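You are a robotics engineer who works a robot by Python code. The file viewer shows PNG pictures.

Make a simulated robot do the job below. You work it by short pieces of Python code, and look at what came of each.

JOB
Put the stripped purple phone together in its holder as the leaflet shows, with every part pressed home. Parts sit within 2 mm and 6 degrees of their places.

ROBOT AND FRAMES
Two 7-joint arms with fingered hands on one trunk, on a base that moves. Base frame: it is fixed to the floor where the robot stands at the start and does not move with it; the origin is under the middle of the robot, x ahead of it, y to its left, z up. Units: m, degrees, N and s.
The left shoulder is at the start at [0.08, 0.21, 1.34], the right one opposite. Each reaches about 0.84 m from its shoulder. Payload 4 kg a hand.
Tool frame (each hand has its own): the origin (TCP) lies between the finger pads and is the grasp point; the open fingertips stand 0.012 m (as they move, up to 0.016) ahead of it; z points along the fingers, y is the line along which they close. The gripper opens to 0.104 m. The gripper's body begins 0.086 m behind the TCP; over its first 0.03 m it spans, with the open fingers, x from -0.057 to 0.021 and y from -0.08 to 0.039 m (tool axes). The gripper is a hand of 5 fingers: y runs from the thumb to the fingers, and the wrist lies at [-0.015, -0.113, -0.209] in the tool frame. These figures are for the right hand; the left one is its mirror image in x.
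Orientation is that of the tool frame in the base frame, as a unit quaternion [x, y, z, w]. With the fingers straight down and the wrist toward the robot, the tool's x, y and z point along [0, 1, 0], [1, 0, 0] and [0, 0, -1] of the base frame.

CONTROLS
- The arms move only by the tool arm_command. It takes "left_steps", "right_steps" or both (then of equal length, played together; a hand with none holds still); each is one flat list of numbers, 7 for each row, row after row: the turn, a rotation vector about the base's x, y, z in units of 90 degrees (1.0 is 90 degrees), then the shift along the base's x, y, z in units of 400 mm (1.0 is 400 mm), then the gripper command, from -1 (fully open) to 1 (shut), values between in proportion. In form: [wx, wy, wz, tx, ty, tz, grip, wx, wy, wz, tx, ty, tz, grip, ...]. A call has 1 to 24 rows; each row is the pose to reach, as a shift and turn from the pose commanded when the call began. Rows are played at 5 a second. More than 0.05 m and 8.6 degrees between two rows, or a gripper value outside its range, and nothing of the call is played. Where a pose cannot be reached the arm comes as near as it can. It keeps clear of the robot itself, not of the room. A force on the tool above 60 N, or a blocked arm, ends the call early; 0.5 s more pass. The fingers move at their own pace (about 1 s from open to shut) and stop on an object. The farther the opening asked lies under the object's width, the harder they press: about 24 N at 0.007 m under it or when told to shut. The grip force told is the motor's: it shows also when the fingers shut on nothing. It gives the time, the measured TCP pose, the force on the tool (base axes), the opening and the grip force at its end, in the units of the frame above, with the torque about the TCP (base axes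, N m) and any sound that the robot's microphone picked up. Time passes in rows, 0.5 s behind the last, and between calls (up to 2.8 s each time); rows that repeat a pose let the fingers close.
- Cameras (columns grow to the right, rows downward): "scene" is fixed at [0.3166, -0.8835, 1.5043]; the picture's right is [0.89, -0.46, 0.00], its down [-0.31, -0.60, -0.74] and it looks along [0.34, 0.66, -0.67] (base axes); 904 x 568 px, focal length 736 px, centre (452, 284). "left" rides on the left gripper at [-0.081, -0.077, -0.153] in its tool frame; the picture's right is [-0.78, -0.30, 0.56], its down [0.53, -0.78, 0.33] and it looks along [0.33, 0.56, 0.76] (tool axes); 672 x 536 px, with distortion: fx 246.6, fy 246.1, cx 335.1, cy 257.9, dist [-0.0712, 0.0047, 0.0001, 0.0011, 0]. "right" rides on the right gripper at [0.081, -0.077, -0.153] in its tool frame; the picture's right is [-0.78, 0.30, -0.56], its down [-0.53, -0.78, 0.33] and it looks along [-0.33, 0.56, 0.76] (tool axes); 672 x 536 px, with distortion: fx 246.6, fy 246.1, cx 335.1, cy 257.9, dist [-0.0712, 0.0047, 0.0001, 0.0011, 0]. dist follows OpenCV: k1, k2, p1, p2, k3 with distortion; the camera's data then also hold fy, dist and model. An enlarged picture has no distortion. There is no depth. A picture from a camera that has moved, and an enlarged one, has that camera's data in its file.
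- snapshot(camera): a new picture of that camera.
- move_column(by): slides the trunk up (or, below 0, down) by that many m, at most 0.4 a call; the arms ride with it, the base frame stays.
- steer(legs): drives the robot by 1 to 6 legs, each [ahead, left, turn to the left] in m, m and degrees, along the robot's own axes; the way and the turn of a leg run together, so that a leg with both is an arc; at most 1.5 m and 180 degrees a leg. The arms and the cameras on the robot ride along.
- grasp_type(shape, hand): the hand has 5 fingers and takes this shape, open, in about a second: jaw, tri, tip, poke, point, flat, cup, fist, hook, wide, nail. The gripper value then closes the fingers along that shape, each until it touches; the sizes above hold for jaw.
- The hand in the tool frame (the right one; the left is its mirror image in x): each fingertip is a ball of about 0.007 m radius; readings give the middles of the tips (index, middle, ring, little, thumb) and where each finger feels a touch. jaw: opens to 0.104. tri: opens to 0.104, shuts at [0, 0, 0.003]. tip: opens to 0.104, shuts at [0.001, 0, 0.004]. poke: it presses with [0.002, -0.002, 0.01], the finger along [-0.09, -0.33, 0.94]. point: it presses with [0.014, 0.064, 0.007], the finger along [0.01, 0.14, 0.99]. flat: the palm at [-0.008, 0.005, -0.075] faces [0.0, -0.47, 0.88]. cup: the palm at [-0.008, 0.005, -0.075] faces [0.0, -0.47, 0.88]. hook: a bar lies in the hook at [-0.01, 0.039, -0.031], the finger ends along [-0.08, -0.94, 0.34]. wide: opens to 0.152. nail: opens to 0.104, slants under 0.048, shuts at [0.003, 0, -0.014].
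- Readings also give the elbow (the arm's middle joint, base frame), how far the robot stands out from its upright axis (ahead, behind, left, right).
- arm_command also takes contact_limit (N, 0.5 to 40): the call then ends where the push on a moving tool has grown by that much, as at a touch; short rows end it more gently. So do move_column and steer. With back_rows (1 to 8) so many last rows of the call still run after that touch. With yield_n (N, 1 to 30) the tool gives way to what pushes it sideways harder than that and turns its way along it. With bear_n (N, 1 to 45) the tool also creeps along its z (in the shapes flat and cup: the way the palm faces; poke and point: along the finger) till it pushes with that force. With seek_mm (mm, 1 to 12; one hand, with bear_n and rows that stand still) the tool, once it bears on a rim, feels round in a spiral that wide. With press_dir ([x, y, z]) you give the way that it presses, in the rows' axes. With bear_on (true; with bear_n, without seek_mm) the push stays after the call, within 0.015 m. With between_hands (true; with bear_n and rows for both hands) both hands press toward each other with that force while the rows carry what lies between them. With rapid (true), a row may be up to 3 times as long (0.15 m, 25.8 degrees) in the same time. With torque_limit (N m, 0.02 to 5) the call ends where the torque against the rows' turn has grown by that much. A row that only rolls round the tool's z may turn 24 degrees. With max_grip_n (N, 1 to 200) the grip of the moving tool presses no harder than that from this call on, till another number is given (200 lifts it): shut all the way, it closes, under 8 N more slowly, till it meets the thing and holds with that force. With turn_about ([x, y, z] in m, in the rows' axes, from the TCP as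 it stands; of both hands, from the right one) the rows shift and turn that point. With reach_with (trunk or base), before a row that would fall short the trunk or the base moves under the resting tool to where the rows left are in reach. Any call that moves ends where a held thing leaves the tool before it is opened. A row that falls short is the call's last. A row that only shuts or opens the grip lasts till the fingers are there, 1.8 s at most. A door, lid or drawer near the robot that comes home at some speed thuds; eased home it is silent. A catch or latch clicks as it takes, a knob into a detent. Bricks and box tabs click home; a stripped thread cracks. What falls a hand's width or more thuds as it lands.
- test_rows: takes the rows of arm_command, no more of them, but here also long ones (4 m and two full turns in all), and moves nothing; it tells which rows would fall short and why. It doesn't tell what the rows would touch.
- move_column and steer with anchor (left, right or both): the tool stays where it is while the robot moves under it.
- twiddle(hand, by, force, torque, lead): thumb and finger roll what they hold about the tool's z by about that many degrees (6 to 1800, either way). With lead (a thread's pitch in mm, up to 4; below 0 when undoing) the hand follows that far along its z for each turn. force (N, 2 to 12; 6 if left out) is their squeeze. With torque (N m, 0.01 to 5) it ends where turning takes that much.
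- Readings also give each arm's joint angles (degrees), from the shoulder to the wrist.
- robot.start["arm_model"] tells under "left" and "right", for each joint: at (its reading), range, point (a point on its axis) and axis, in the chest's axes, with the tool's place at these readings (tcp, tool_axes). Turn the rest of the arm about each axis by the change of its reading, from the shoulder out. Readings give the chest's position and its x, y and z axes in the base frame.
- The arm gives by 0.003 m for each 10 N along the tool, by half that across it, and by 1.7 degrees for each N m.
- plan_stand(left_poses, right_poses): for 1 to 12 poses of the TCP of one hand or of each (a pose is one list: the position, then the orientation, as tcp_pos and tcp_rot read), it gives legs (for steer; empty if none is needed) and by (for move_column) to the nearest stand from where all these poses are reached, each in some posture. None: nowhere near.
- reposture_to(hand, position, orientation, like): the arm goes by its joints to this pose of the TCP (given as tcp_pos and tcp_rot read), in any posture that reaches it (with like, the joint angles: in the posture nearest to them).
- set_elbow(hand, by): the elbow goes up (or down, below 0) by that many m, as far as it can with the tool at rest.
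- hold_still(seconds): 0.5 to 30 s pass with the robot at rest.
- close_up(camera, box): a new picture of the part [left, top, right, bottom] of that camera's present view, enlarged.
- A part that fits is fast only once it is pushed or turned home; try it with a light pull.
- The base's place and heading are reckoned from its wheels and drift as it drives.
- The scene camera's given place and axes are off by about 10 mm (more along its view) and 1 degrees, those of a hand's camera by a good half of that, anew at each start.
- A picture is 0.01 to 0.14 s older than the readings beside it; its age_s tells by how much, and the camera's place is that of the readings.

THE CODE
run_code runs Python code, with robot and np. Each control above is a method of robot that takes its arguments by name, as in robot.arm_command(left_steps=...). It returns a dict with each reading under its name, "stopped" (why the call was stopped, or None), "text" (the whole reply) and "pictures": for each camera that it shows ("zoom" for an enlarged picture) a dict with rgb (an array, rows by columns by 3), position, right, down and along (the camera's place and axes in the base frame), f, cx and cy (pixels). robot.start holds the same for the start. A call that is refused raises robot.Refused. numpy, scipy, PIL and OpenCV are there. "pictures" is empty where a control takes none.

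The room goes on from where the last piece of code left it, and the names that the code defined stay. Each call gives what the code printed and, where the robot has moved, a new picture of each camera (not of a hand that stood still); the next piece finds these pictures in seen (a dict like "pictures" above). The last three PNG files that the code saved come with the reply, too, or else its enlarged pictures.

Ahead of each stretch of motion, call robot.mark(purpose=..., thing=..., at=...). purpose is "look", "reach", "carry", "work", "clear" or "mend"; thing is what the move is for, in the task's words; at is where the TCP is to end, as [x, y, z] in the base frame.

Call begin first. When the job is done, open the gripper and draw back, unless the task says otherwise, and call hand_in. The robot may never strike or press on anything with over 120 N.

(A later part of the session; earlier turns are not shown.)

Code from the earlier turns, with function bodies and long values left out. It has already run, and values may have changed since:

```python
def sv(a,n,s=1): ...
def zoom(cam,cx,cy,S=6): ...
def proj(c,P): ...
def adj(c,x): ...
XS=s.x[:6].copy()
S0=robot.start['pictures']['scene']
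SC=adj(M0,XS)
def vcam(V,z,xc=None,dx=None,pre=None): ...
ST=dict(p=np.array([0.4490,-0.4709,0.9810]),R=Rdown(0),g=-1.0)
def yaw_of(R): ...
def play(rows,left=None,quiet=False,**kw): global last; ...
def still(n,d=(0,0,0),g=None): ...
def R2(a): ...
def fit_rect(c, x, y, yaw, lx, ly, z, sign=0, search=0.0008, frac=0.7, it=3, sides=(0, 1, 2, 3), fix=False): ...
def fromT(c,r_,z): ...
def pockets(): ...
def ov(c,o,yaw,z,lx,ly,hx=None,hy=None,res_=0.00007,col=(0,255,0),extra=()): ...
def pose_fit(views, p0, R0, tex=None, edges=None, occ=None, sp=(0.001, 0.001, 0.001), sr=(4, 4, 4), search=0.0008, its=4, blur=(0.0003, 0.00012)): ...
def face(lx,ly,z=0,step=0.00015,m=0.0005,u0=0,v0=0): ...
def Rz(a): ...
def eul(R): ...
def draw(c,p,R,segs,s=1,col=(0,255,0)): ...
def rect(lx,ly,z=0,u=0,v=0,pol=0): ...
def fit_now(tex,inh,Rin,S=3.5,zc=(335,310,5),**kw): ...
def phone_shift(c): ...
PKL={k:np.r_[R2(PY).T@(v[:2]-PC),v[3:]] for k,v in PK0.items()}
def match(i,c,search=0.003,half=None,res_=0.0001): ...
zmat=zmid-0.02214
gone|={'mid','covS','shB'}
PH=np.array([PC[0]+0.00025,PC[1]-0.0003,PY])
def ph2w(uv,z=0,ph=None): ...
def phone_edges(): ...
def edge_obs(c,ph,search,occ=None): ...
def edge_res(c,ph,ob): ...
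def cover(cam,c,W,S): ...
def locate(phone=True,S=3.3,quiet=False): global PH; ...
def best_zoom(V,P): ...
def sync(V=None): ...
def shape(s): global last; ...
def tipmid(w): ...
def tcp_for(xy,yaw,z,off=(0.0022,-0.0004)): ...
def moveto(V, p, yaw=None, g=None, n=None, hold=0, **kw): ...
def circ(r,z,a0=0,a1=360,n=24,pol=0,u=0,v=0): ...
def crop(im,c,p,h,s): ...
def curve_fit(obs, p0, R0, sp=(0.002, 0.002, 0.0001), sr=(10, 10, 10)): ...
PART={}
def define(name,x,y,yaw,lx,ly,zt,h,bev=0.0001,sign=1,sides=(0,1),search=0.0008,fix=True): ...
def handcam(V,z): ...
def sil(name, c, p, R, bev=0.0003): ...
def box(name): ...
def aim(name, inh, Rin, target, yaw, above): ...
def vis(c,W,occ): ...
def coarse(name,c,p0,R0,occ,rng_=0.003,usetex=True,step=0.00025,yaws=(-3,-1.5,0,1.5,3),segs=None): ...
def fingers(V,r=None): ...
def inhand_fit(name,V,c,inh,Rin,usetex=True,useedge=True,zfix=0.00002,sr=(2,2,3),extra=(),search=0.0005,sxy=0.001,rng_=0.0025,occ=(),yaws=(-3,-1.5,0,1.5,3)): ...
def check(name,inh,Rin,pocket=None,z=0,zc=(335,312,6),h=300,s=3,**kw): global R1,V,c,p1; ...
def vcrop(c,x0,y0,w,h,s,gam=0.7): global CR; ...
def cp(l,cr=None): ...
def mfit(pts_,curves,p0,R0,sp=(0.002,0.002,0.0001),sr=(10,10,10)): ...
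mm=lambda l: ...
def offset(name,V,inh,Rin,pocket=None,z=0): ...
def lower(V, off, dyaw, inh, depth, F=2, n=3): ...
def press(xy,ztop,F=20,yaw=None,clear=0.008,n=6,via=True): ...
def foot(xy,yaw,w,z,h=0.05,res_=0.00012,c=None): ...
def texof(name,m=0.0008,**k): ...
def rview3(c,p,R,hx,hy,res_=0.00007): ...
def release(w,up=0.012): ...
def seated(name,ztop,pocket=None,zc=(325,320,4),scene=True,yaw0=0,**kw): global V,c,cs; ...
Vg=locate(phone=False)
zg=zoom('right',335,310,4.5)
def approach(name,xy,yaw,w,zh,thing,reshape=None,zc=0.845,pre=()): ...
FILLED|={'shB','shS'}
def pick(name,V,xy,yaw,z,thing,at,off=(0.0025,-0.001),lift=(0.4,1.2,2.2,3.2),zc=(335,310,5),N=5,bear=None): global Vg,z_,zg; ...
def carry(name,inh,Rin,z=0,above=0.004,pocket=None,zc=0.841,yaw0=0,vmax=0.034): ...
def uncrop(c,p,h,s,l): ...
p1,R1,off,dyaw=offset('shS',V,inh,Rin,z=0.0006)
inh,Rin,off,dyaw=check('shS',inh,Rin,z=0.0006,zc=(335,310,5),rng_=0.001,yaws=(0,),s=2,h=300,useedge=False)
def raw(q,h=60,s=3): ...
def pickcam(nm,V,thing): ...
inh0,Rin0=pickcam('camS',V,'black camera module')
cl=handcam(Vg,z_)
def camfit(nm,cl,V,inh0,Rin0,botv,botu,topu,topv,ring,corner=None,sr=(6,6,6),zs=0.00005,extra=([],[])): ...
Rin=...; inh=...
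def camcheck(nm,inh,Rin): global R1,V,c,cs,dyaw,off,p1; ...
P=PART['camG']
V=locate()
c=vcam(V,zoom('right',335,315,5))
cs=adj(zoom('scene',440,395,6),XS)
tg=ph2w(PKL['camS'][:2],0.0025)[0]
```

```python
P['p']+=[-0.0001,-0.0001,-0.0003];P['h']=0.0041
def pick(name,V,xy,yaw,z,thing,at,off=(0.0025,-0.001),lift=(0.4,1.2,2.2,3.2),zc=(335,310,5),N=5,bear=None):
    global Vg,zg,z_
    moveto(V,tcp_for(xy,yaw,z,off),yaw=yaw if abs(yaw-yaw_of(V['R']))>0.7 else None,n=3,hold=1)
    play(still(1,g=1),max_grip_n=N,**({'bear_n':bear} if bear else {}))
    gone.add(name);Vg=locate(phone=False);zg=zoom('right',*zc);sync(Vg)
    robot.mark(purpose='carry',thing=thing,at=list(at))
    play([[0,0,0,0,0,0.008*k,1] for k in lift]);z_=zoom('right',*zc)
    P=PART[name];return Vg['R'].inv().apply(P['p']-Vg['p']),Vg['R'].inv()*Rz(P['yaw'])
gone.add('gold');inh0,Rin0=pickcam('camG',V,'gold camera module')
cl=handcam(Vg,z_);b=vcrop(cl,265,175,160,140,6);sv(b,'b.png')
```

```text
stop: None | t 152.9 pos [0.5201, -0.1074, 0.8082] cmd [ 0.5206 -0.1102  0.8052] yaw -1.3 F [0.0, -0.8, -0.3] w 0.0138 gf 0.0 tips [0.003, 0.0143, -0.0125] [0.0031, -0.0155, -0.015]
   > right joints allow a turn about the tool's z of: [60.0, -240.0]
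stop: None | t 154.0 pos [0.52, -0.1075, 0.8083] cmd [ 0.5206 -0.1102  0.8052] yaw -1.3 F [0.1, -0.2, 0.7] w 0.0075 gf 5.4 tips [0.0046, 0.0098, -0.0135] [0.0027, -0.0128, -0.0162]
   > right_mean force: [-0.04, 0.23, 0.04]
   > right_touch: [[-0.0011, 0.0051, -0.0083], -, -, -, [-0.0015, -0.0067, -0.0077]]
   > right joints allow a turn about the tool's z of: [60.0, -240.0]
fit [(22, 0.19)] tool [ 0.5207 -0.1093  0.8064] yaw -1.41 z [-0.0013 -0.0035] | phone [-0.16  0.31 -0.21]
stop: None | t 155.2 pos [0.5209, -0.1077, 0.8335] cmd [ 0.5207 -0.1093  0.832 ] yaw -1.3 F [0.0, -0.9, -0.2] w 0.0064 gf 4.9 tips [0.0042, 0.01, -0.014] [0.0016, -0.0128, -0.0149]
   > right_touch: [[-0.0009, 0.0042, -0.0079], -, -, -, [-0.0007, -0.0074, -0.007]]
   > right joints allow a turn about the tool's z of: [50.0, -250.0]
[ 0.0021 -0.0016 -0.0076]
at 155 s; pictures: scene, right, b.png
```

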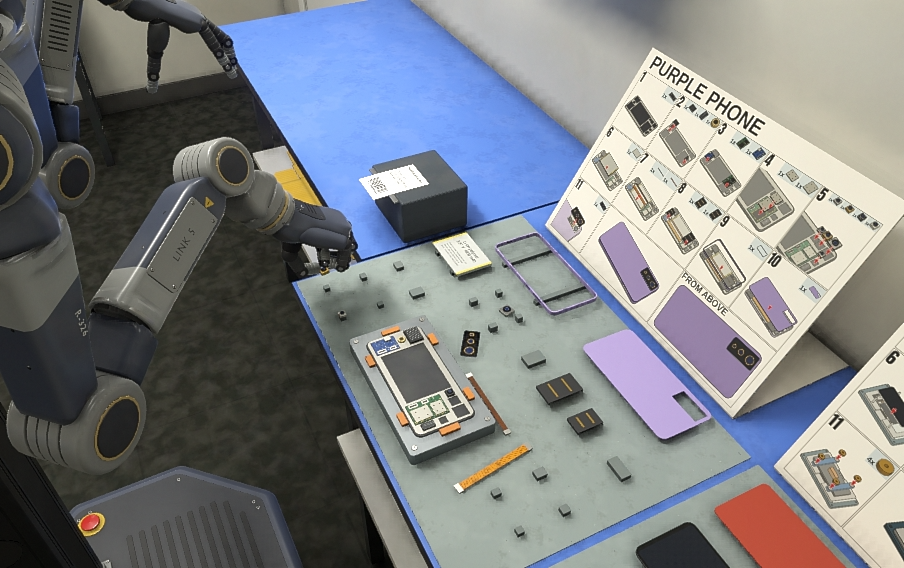

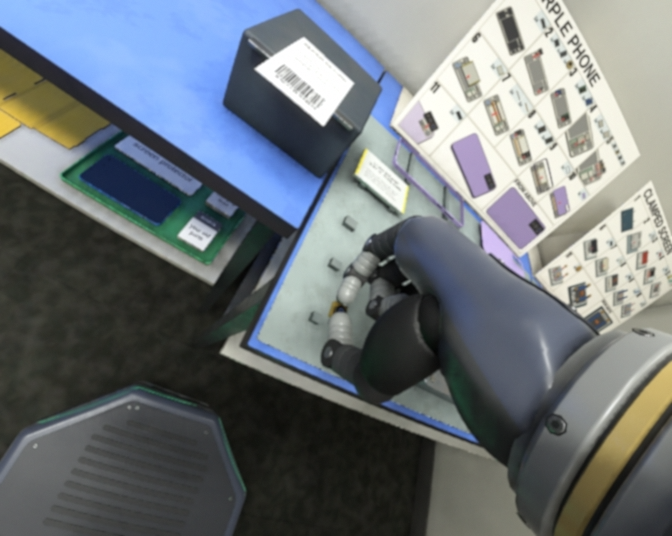

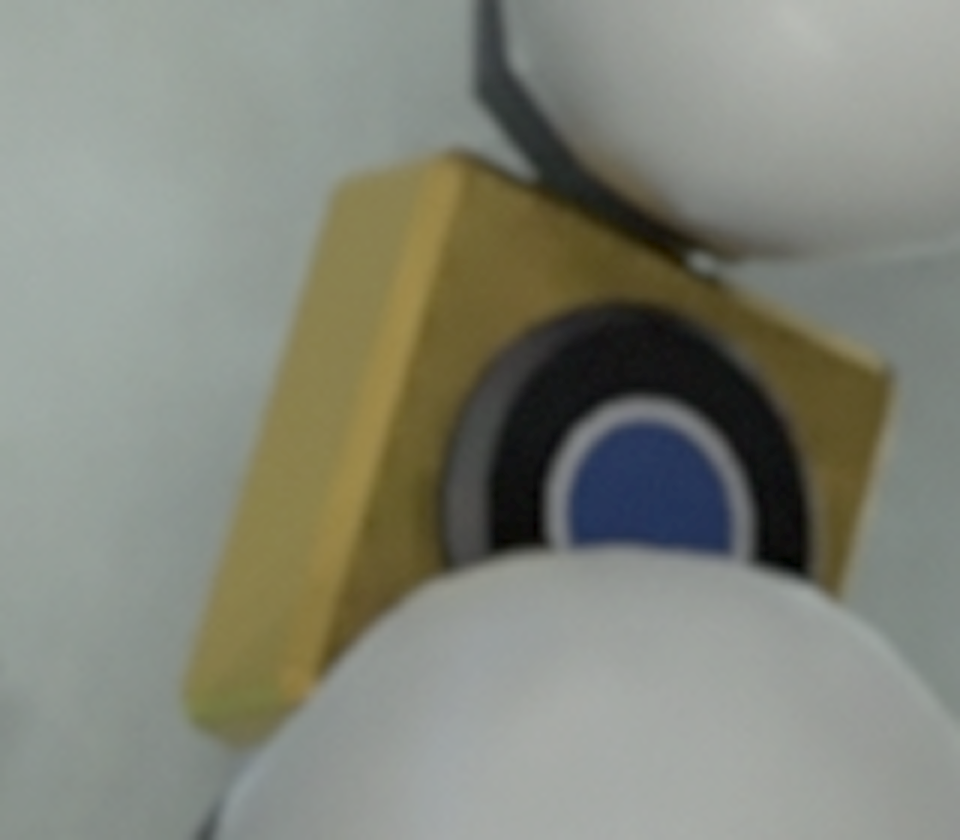

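```python
V=locate(phone=False);cl=vcam(V,z_)
inh,Rin=camfit('camG',cl,V,inh0,Rin0,[(335,195),(262,430),(187,680)],[(200,725),(232,744)],[(470,153),(540,187),(760,300),(870,358)],[(893,400),(843,590)],[(558,520),(565,465),(600,422),(650,406),(700,428),(735,480),(745,540)],(296,690),zs=0.0005)
p1=V['p']+V['R'].apply(inh);R1=V['R']*Rin;cs=adj(zoom('scene',325,268,6),XS)
sv(np.hstack([crop(draw(cs,p1,R1,[],5),cs,p1,330,5),crop(draw(cs,p1,R1,box('camG')+circ(0.00235,0.0016),5),cs,p1,330,5)]),'a.png')
```

```text
fit [(26, 0.19)] tool [ 0.521  -0.1097  0.8325] yaw -1.44 z [-0.0005 -0.0029] | phone [-0.16  0.31 -0.21]
res(0.1mm) [-0.5  1.1  1.   1.1  0.7  0.4  1.1 -0.   0.4  0.6  0.4  0.5  0.9 -1.1 -0.4 -0.6 -0.2 -0.3 -0.4 -0.3]
in hand [ 1.8  -2.45 -8.23] [ 3.3  -5.45  2.2 ]
at 155 s; pictures: a.png
```

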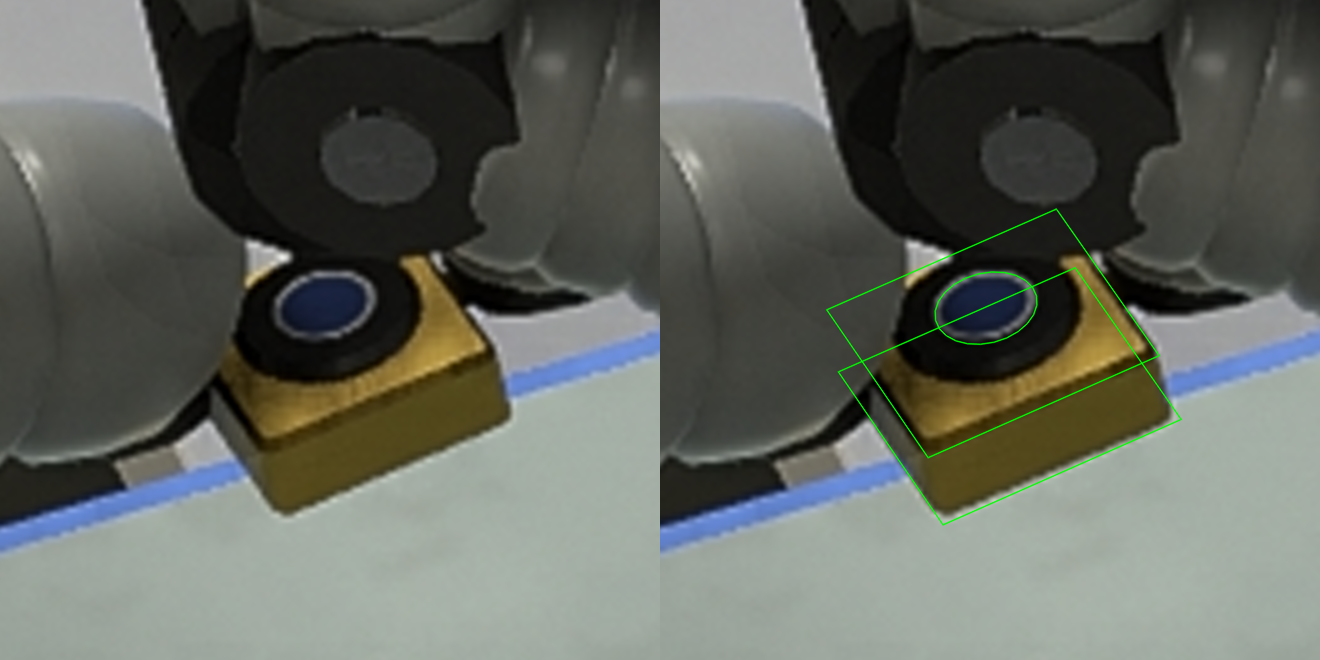

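```python
inh=inh+[-0.00005,0.00005,-0.00012];sync(V)
carry('camG',inh,Rin,0,0.003,zc=0.843,vmax=0.028)
camcheck('camG',inh,Rin)
```

```text
[ 0.5795 -0.3854  0.8235] -6.2337232089052375
stop: None | t 158.4 pos [0.5795, -0.3843, 0.8224] cmd [ 0.5795 -0.3854  0.8235] yaw -6.2 F [0.5, 0.0, 0.0] w 0.0062 gf 4.7 tips [0.004, 0.0101, -0.0131] [0.003, -0.0122, -0.0169]
   > right_touch: [[-0.001, 0.0049, -0.007], -, -, -, [-0.0014, -0.0071, -0.0077]]
   > right joints allow a turn about the tool's z of: [100.0, -200.0]
fit [(58, 0.33), (282, 0.3), (109, 0.31)] tool [ 0.5793 -0.3857  0.8226] yaw -6.10 z [-0.003  0.002] | phone [-0.16  0.3  -0.21]
off mm [-0.18 -0.3   2.09] yaw off 0.11 tilt [-5.48  2.03]
at 158 s; pictures: scene, right, a.png
```

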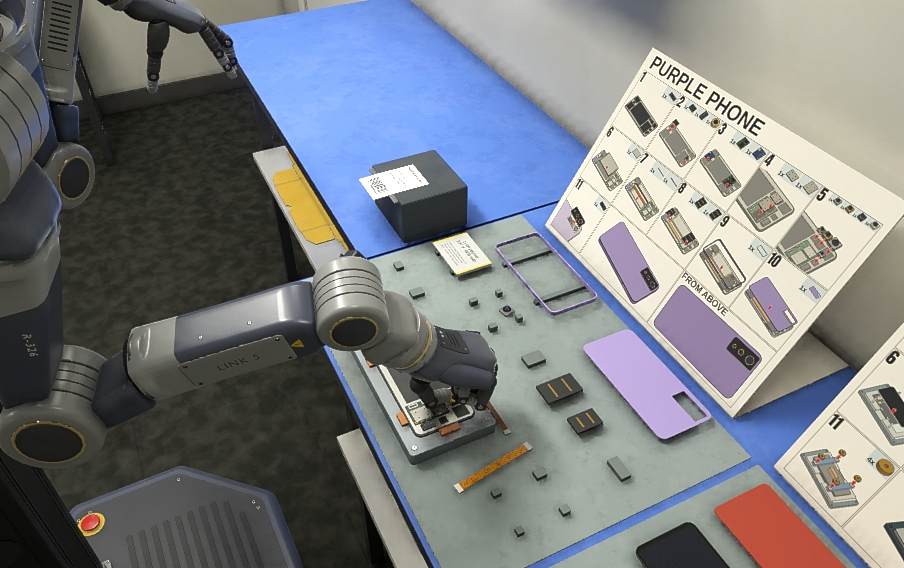

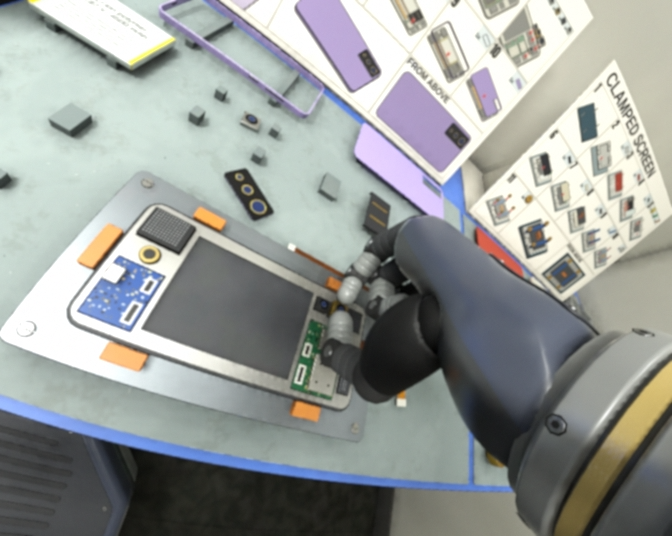

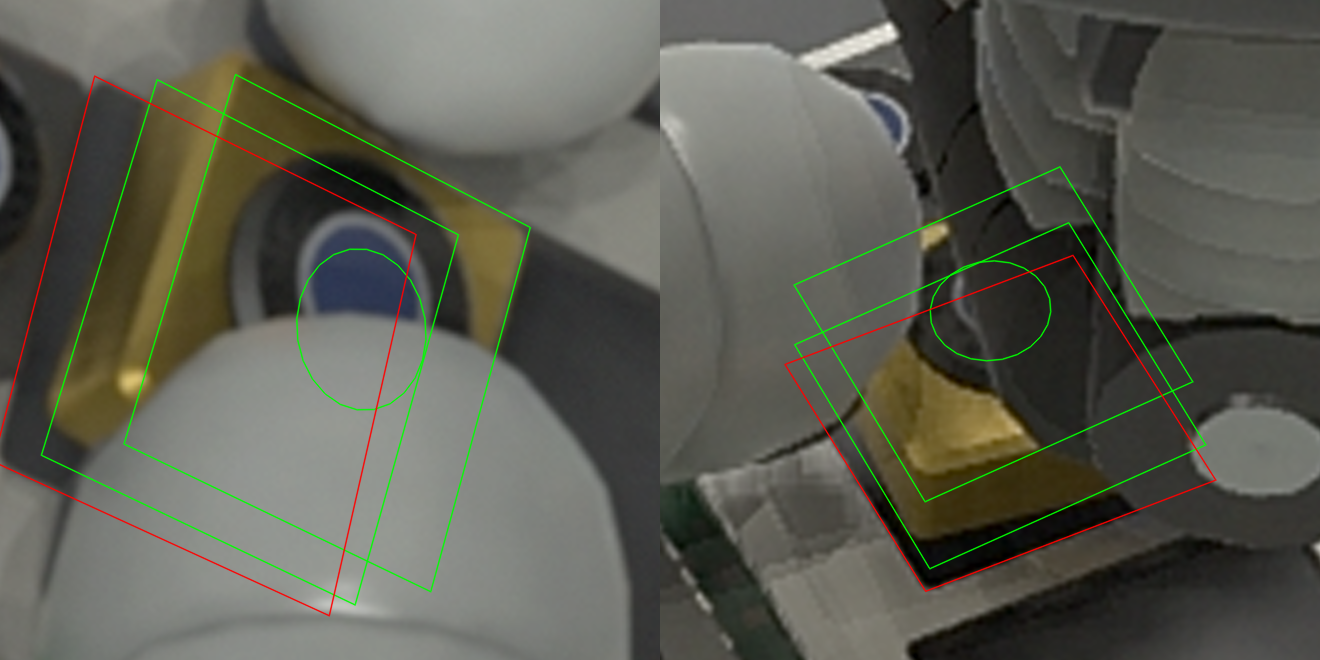

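```python
def setcrop(c,p,h,s):
    global CR
    o=np.maximum((proj(c,p)[0]*s).astype(int)-h,0);CR=(o[0]/s,o[1]/s,s)
setcrop(c,p1,330,4);S_=lambda l:uncrop(cs,p1,330,5,np.array(l)-[660,0])
ex=([(cs,mm([(-5.7,-5.7,-0.2)]),S_([(916,469)]))],[(cs,[rect(0.012,0.012,-0.0037)[2]],S_([(935,537),(1110,497)])),(cs,[rect(0.0115,0.0115,-0.0002)[2]],S_([(1030,446)]))])
inh,Rin=camfit('camG',c,V,inh,Rin,[(110,245),(52,395)],[(65,430),(88,445)],[(275,72),(480,205)],[(520,245),(500,340)],[(307,285),(315,240),(350,218),(395,235),(420,285)],(132,381),zs=0.002,extra=ex,sr=(10,10,10))
p1,R1,off,dyaw=offset('camG',V,inh,Rin);out=[]
for cc,s in((c,4),(cs,5)): out.append(crop(draw(cc,p1,R1,box('camG')+circ(0.00235,0.0016),s),cc,p1,300,s))
sv(np.hstack(out),'a.png')
```

```text
res(0.1mm) [-1.   0.5  1.2  0.7 -0.1  1.6  2.   2.1  0.8  1.6 -1.6  0.8 -1.8 -0.3  0.5  0.4 -1.3  2.   1.4 -0.7]
in hand [ 1.8  -1.64 -8.21] [-8.6   4.1   0.62]
off mm [-0.1  -0.43  1.94] yaw off -7.11 tilt [4.1  0.62]
at 158 s; pictures: a.png
```

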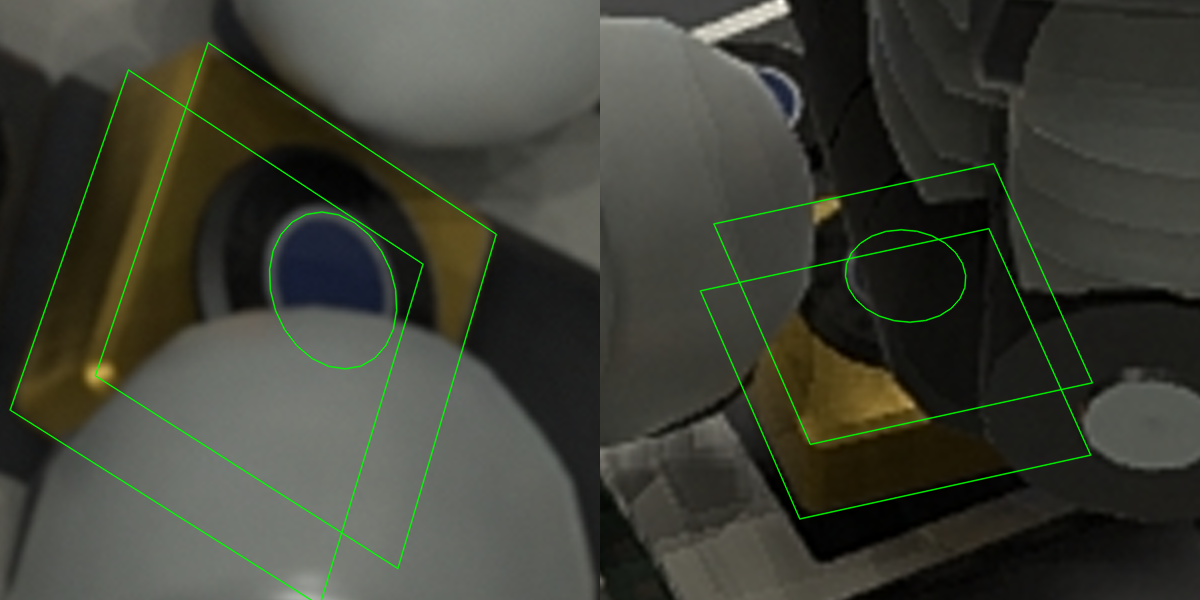

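```python
def adjust(V,off,dyaw,inh,dz=0,n=3):
    sync(V);Rr=Rz(-dyaw);a=V['R'].apply(inh);d=np.r_[-np.array(off[:2])+(a-Rr.apply(a))[:2],dz];w=np.array([0,0,np.radians(-dyaw)])
    return play([[*(w*k),*(d*k),ST['g']] for k in np.linspace(0,1,n+1)[1:]])
adjust(V,off,dyaw,inh)
camcheck('camG',inh,Rin)
```

```text
stop: None | t 159.5 pos [0.5803, -0.3835, 0.8227] cmd [ 0.5796 -0.3851  0.8226] yaw 0.8 F [0.7, 0.2, 0.5] w 0.0061 gf 4.9 tips [0.0042, 0.0092, -0.0135] [0.003, -0.0129, -0.0149]
   > right_touch: [[-0.0012, 0.0055, -0.0065], -, -, -, [-0.0007, -0.0068, -0.0083]]
   > right joints allow a turn about the tool's z of: [110.0, -190.0]
fit [(66, 0.38), (274, 0.35), (110, 0.32)] tool [ 0.5798 -0.3844  0.8229] yaw 0.82 z [-0.0021  0.004 ] | phone [-0.15  0.32 -0.21]
off mm [0.19 0.59 2.31] yaw off -0.17 tilt [4.08 0.26]
at 159 s; pictures: scene, right, a.png
```

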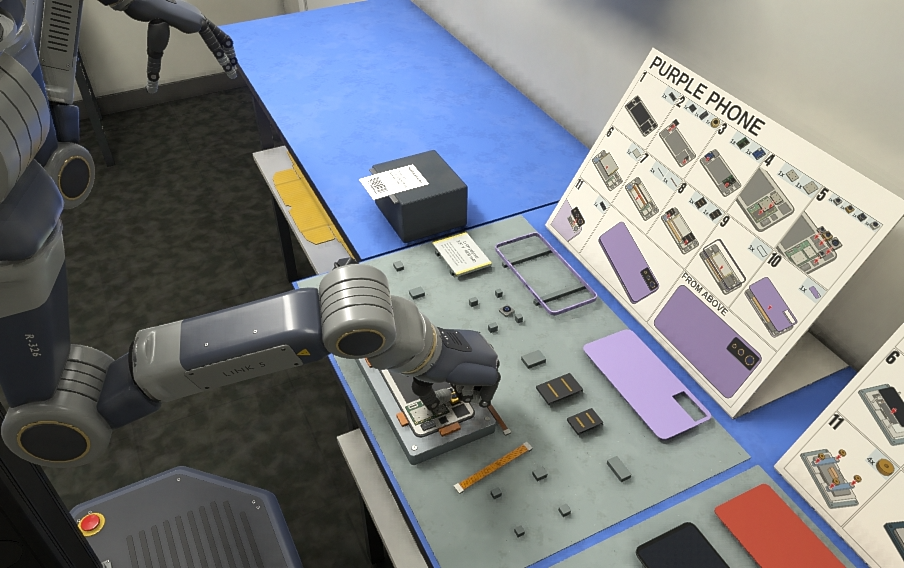

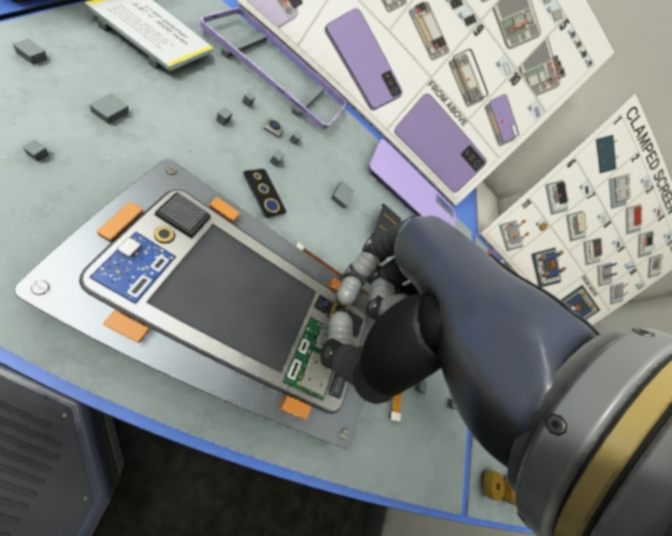

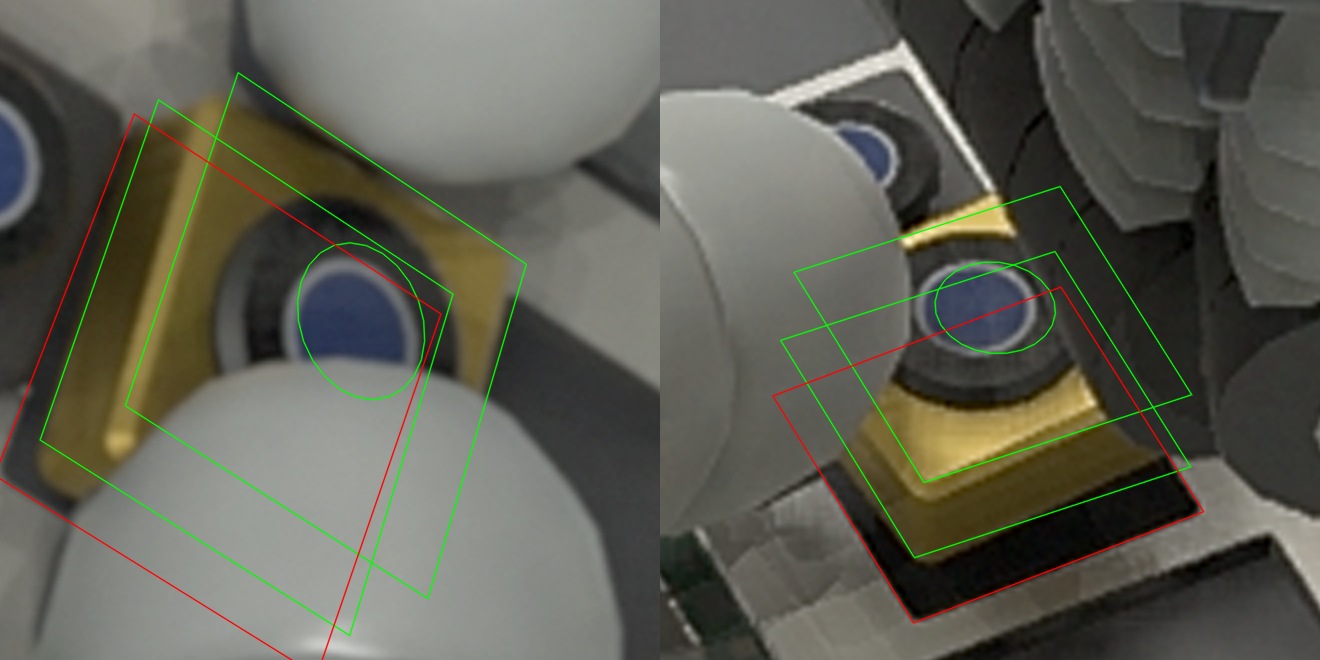

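```python
setcrop(c,p1,330,4)
ex=([(cs,mm([(-5.7,-5.7,-0.2)]),S_([(925,493)]))],[(cs,[rect(0.012,0.012,-0.0037)[2]],S_([(940,560),(1150,463)])),(cs,[rect(0.0115,0.0115,-0.0002)[2]],S_([(1095,412)])),(cs,circ(0.00235,0.0016,n=48),S_([(922,305),(945,272),(985,264),(1022,282),(1030,315),(1000,345),(955,345)]))])
inh,Rin=camfit('camG',c,V,inh,Rin,[(38,452)],[(55,487),(75,498)],[(260,115),(470,230)],[(505,270),(486,380)],[(290,330),(300,285),(340,260),(385,285),(412,335)],(119,440),zs=0.002,extra=ex,sr=(10,10,10))
p1,R1,off,dyaw=offset('camG',V,inh,Rin);out=[]
for cc,s in((c,4),(cs,5)): out.append(crop(draw(cc,p1,R1,box('camG')+circ(0.00235,0.0016),s),cc,p1,300,s))
sv(np.hstack(out),'a.png')
```

```text
res(0.1mm) [-1.   2.6  0.3 -0.1  3.3  1.1  1.4  1.9  0.9 -1.4  0.7 -1.8 -1.1 -0.  -1.2 -0.6  2.6  1.6 -2.2 -2.1 -0.8 -0.1 -0.9 -2.6 -2.4 -2.4]
in hand [ 1.94 -2.26 -8.21] [ 3.37  1.37 -1.24]
off mm [-0.25  0.61  2.3 ] yaw off 4.86 tilt [ 1.37 -1.24]
at 159 s; pictures: a.png
```

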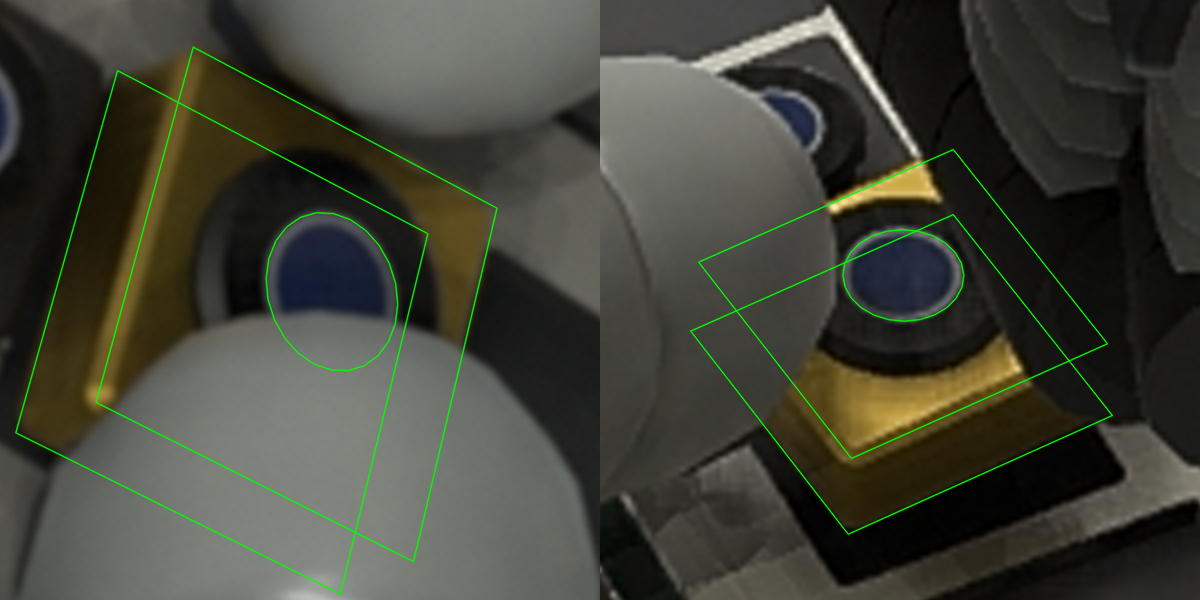

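```python
sync(V);dy_=4.0;Rr=Rz(-dy_);a=V['R'].apply(inh);d=-np.array(off[:2])+(a-Rr.apply(a))[:2];w=[0,0,np.radians(-dy_)]
play([[*w,*d,0,1],[*w,*d,-0.0005,1]]+[[*w,*d,-0.0015,1]]*4,bear_n=3)
camcheck('camG',inh,Rin)
```

```text
stop: None | t 160.9 pos [0.5785, -0.3834, 0.82] cmd [ 0.5799 -0.3852  0.82  ] yaw -3.2 F [0.1, -0.7, 3.1] w 0.0065 gf 5.1 tips [0.0037, 0.0084, -0.0134] [0.0017, -0.013, -0.0151]
   > right_mean force: [0.67, -0.12, 3.32]
   > right_touch: [[-0.0011, 0.0041, -0.0083], -, -, -, [-0.0011, -0.008, -0.0078]]
   > right joints allow a turn about the tool's z of: [210.0, -200.0]
   > heard: snap
fit [(60, 0.31), (285, 0.33), (106, 0.25)] tool [ 0.58   -0.3853  0.8192] yaw -3.17 z [0.0002 0.0037] | phone [-0.2   0.38 -0.19]
off mm [ 0.07 -0.22 -1.44] yaw off 0.85 tilt [ 1.34 -1.17]
at 161 s; pictures: scene, right, a.png
```

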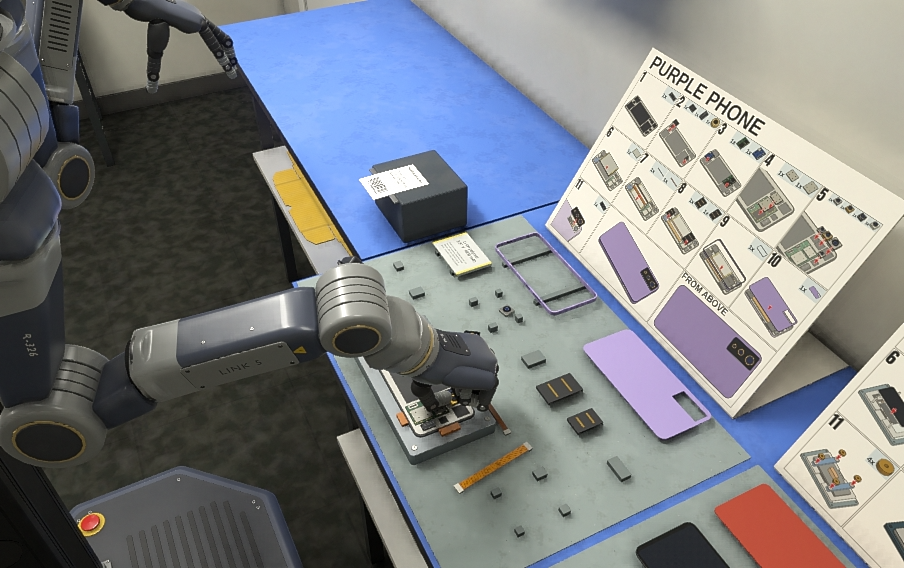

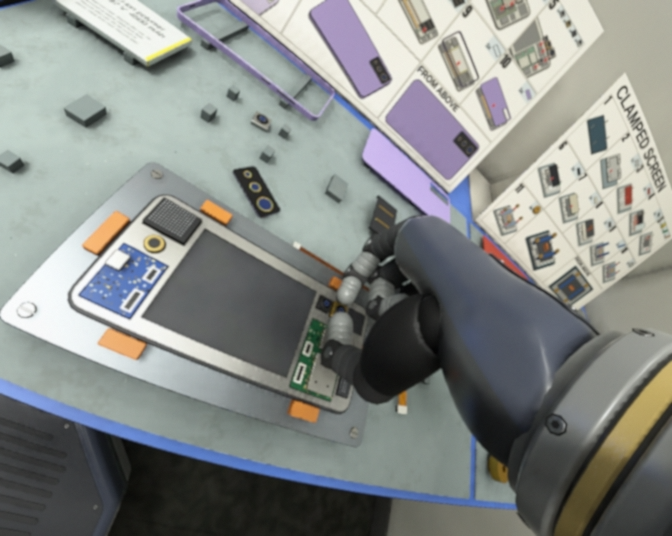

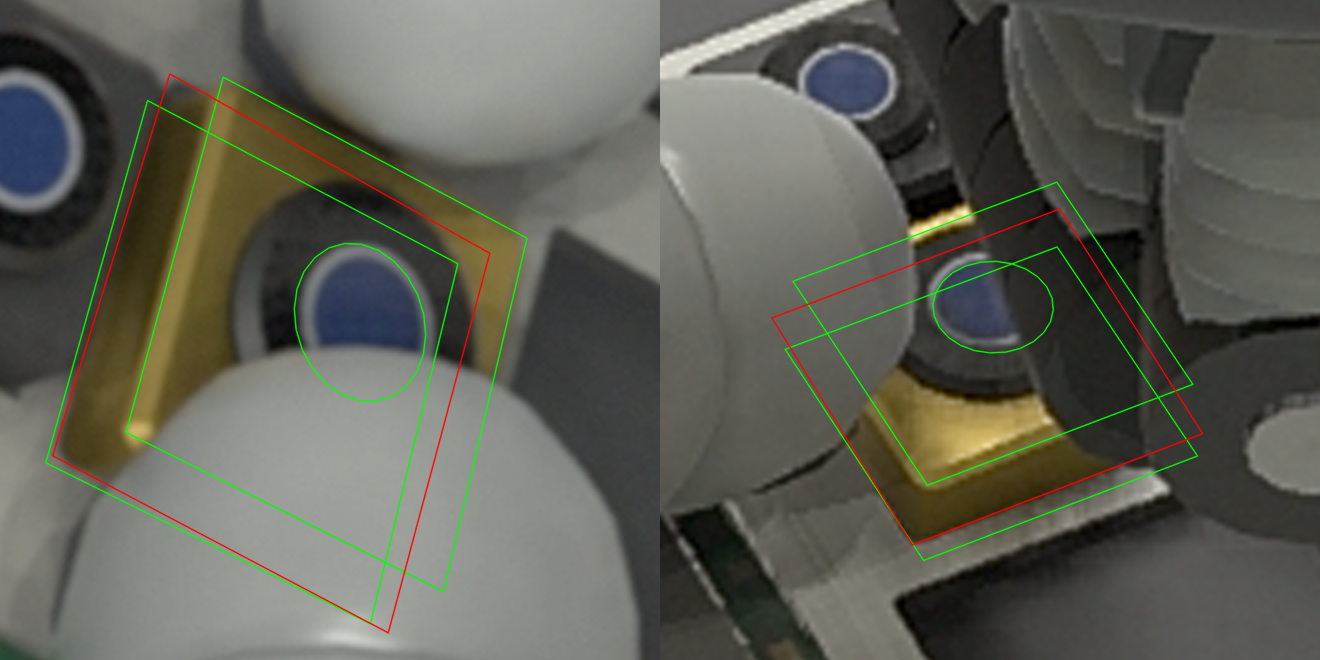

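```python
FILLED.add('camG')
robot.mark(purpose='clear',thing='gold camera module',at=[0.58,-0.385,0.83])
release(0.014,0.011);sync()
P=PART['camB'];P['yaw']=10.3
approach('camB',P['p'],P['yaw'],0.018,P['p'][2]+0.001,'large camera module',zc=0.84,pre=[(np.r_[0.60,-0.365,0.838],None,None)])
V=locate();c=vcam(V,zoom('right',335,315,5))
cs=adj(zoom('scene',440,395,6),XS);tg=ph2w(PKL['camG'][:2],0.0026)[0]
sv(np.hstack([ov(cc,P['p'],P['yaw'],P['p'][2],P['lx'],P['ly'],0.016,0.016,0.00007) for cc in (c,SC)]+[ov(cs,tg,PH[2],tg[2],0.012,0.012,0.016,0.016,0.00007)]),'a.png')
```

```text
stop: None | t 165.2 pos [0.7205, -0.2643, 0.8072] cmd [ 0.7219 -0.2649  0.8085] yaw 10.1 F [-0.5, -0.3, -0.1] w 0.018 gf 0.0 tips [0.0036, 0.0173, -0.0136] [0.0022, -0.0174, -0.0148]
   > right joints allow a turn about the tool's z of: [120.0, -90.0]
fit [(44, 0.25), (10, 2.6), (239, 0.25)] tool [ 0.7224 -0.2648  0.8085] yaw 10.22 z [-0.007   0.0035] | phone [-0.19  0.38 -0.18]
at 165 s; pictures: scene, right, a.png
```

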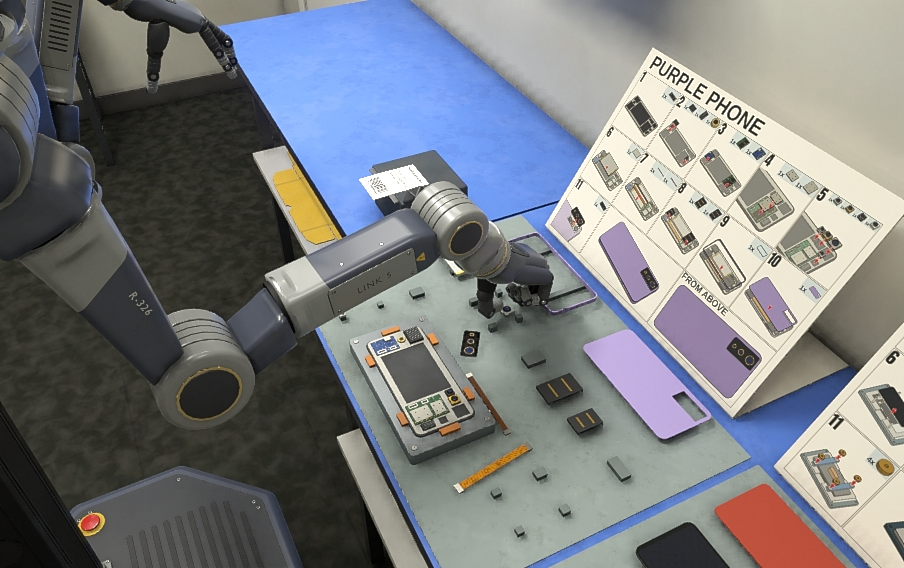

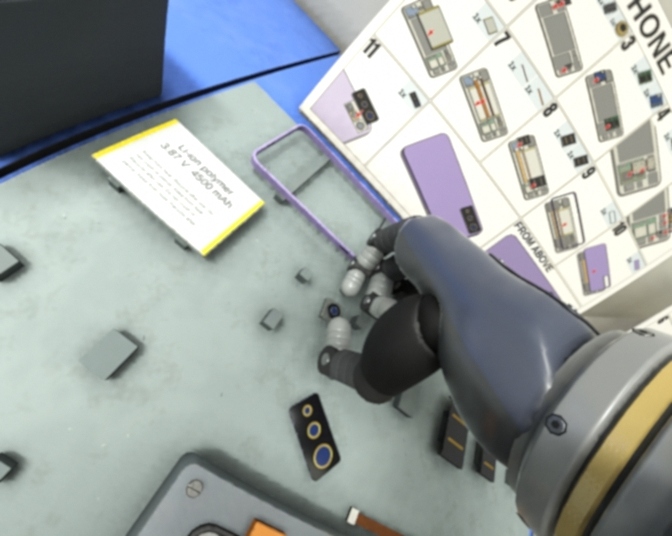

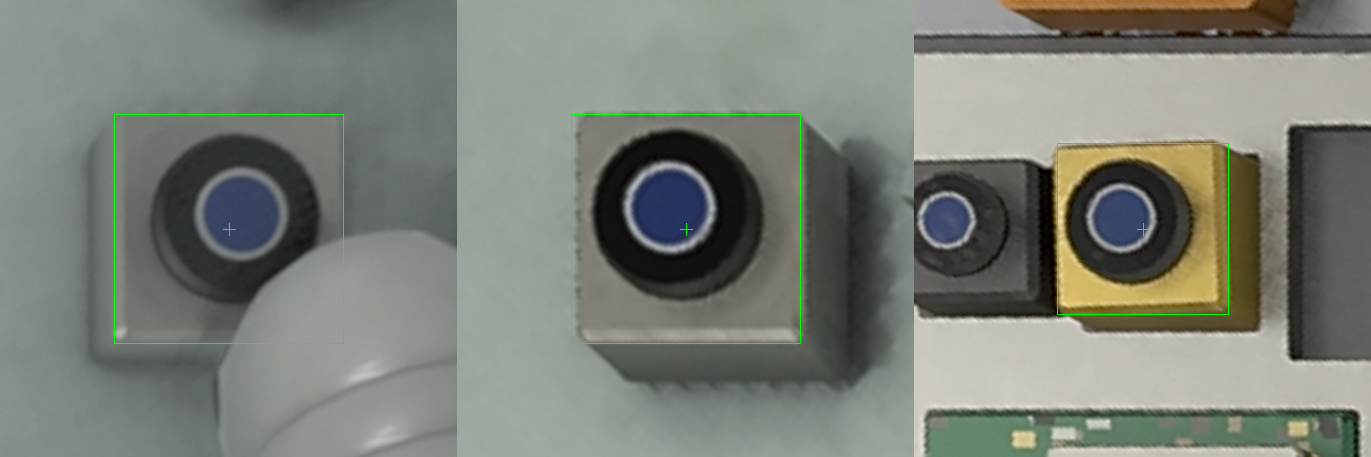

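```python
P['p'][2]=zmat+0.0045;P['h']=0.0045;gone.add('big')
def pickcam(nm,V,thing,dz=0.002,off=(0.003,-0.001)):
    P=PART[nm];inh0,Rin0=pick(nm,V,P['p'],P['yaw'],P['p'][2]-dz-0.0076,thing,tcp_for(ph2w(PKL[nm][:2])[0],0,0.82),off=off,zc=(335,312,6));gone.add(P['lm']);print(inh0)
    return inh0,Rin0
inh0,Rin0=pickcam('camB',V,'large camera module')
cl=handcam(Vg,z_);b=vcrop(cl,250,160,200,170,5);sv(b,'b.png')
```

```text
stop: None | t 166.1 pos [0.7243, -0.2643, 0.7987] cmd [ 0.7226 -0.2655  0.7975] yaw 10.1 F [0.4, -0.6, 0.4] w 0.018 gf 0.1 tips [0.0036, 0.0173, -0.0136] [0.0022, -0.0174, -0.0148]
   > right joints allow a turn about the tool's z of: [120.0, -90.0]
stop: None | t 167.2 pos [0.7241, -0.2643, 0.7988] cmd [ 0.7226 -0.2655  0.7975] yaw 10.1 F [0.2, 1.2, 1.0] w 0.0103 gf 5.3 tips [0.0026, 0.0118, -0.0128] [0.0032, -0.0148, -0.0147]
   > right_mean force: [0.06, -0.11, 0.33]
   > right_touch: [[-0.0009, 0.0064, -0.0082], -, -, -, [-0.0001, -0.0088, -0.0075]]
   > right joints allow a turn about the tool's z of: [120.0, -90.0]
fit [(44, 0.19)] tool [ 0.7228 -0.2665  0.7982] yaw 10.16 z [-0.005  0.004] | phone [-0.19  0.38 -0.18]
stop: None | t 168.4 pos [0.722, -0.2633, 0.8229] cmd [ 0.7228 -0.2665  0.8238] yaw 10.1 F [0.8, 0.2, -0.1] w 0.0103 gf 4.8 tips [0.0026, 0.0118, -0.0128] [0.0032, -0.0148, -0.0147]
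   > right_touch: [[-0.0015, 0.0071, -0.0072], -, -, -, [-0.0004, -0.0089, -0.0083]]
   > right joints allow a turn about the tool's z of: [120.0, -100.0]
[ 0.004  -0.001  -0.0089]
at 168 s; pictures: scene, right, b.png
```

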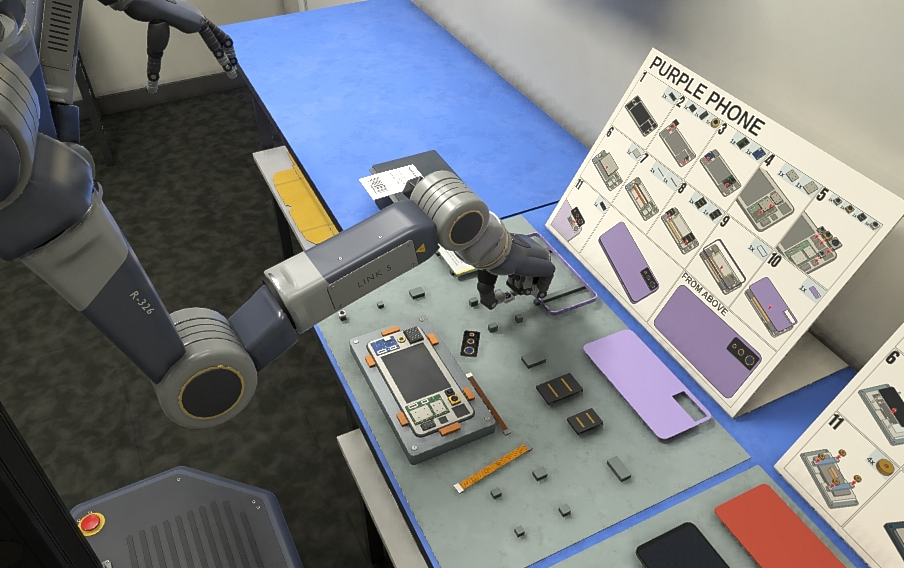

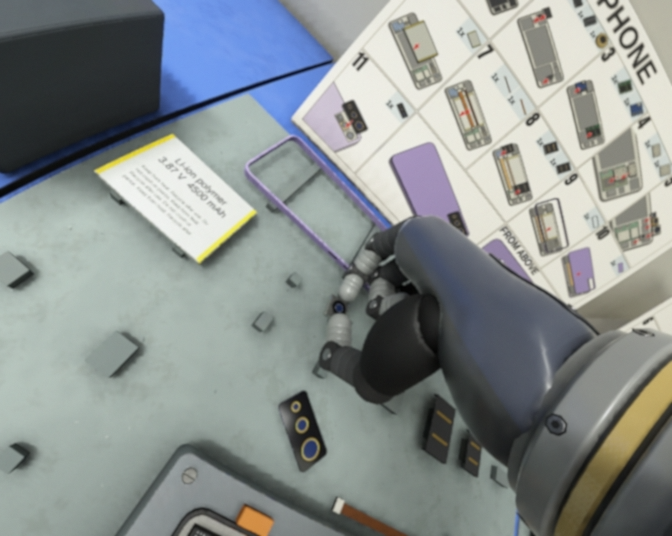

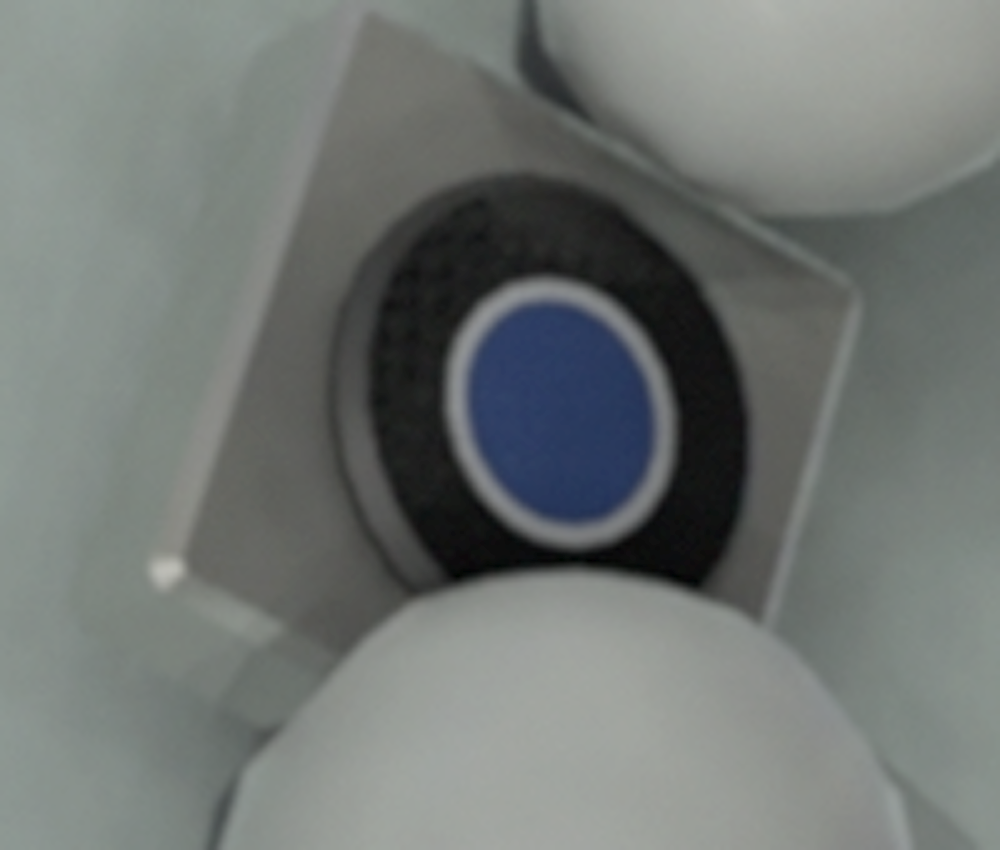

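```python
P['rl']=0.003;P['lx']=P['ly']=0.0157
inh,Rin=camfit('camB',cl,Vg,inh0,Rin0,[(245,75),(80,600)],[(110,645),(250,725)],[(385,18),(600,130),(835,272)],[(858,310),(768,615)],[(458,400),(475,325),(545,290),(620,325),(665,420),(640,505),(570,535),(495,490)],(166,572))
carry('camB',inh,Rin,0,0.003,zc=0.843,vmax=0.03)
camcheck('camB',inh,Rin)
```

```text
res(0.1mm) [ 0.4  0.8  2.3 -0.4  2.2  3.7  0.6  2.4  0.1  1.3  0.  -1.4 -0.7 -1.2 -1.4 -0.8 -0.6 -0.6 -1.7]
in hand [ 4.27 -1.37 -8.87] [10.73  0.24 -3.26]
[ 0.5785 -0.4037  0.8234] -2.024469142924682
stop: None | t 171.0 pos [0.5785, -0.4017, 0.8236] cmd [ 0.5785 -0.4037  0.8234] yaw -1.9 F [-0.3, 0.4, -0.8] w 0.0104 gf 4.8 tips [0.0026, 0.0118, -0.0128] [0.0032, -0.0148, -0.0147]
   > right_touch: [[-0.0008, 0.0077, -0.0063], -, -, -, [-0.0016, -0.0084, -0.0085]]
   > right joints allow a turn about the tool's z of: [110.0, -190.0]
fit [(52, 0.31), (264, 0.38), (69, 0.34)] tool [ 0.5785 -0.4036  0.8235] yaw -1.87 z [-0.003  -0.0021] | phone [-0.19  0.37 -0.19]
off mm [-0.05  0.12  3.06] yaw off 0.19 tilt [ 0.85 -3.54]
at 171 s; pictures: scene, right, a.png
```

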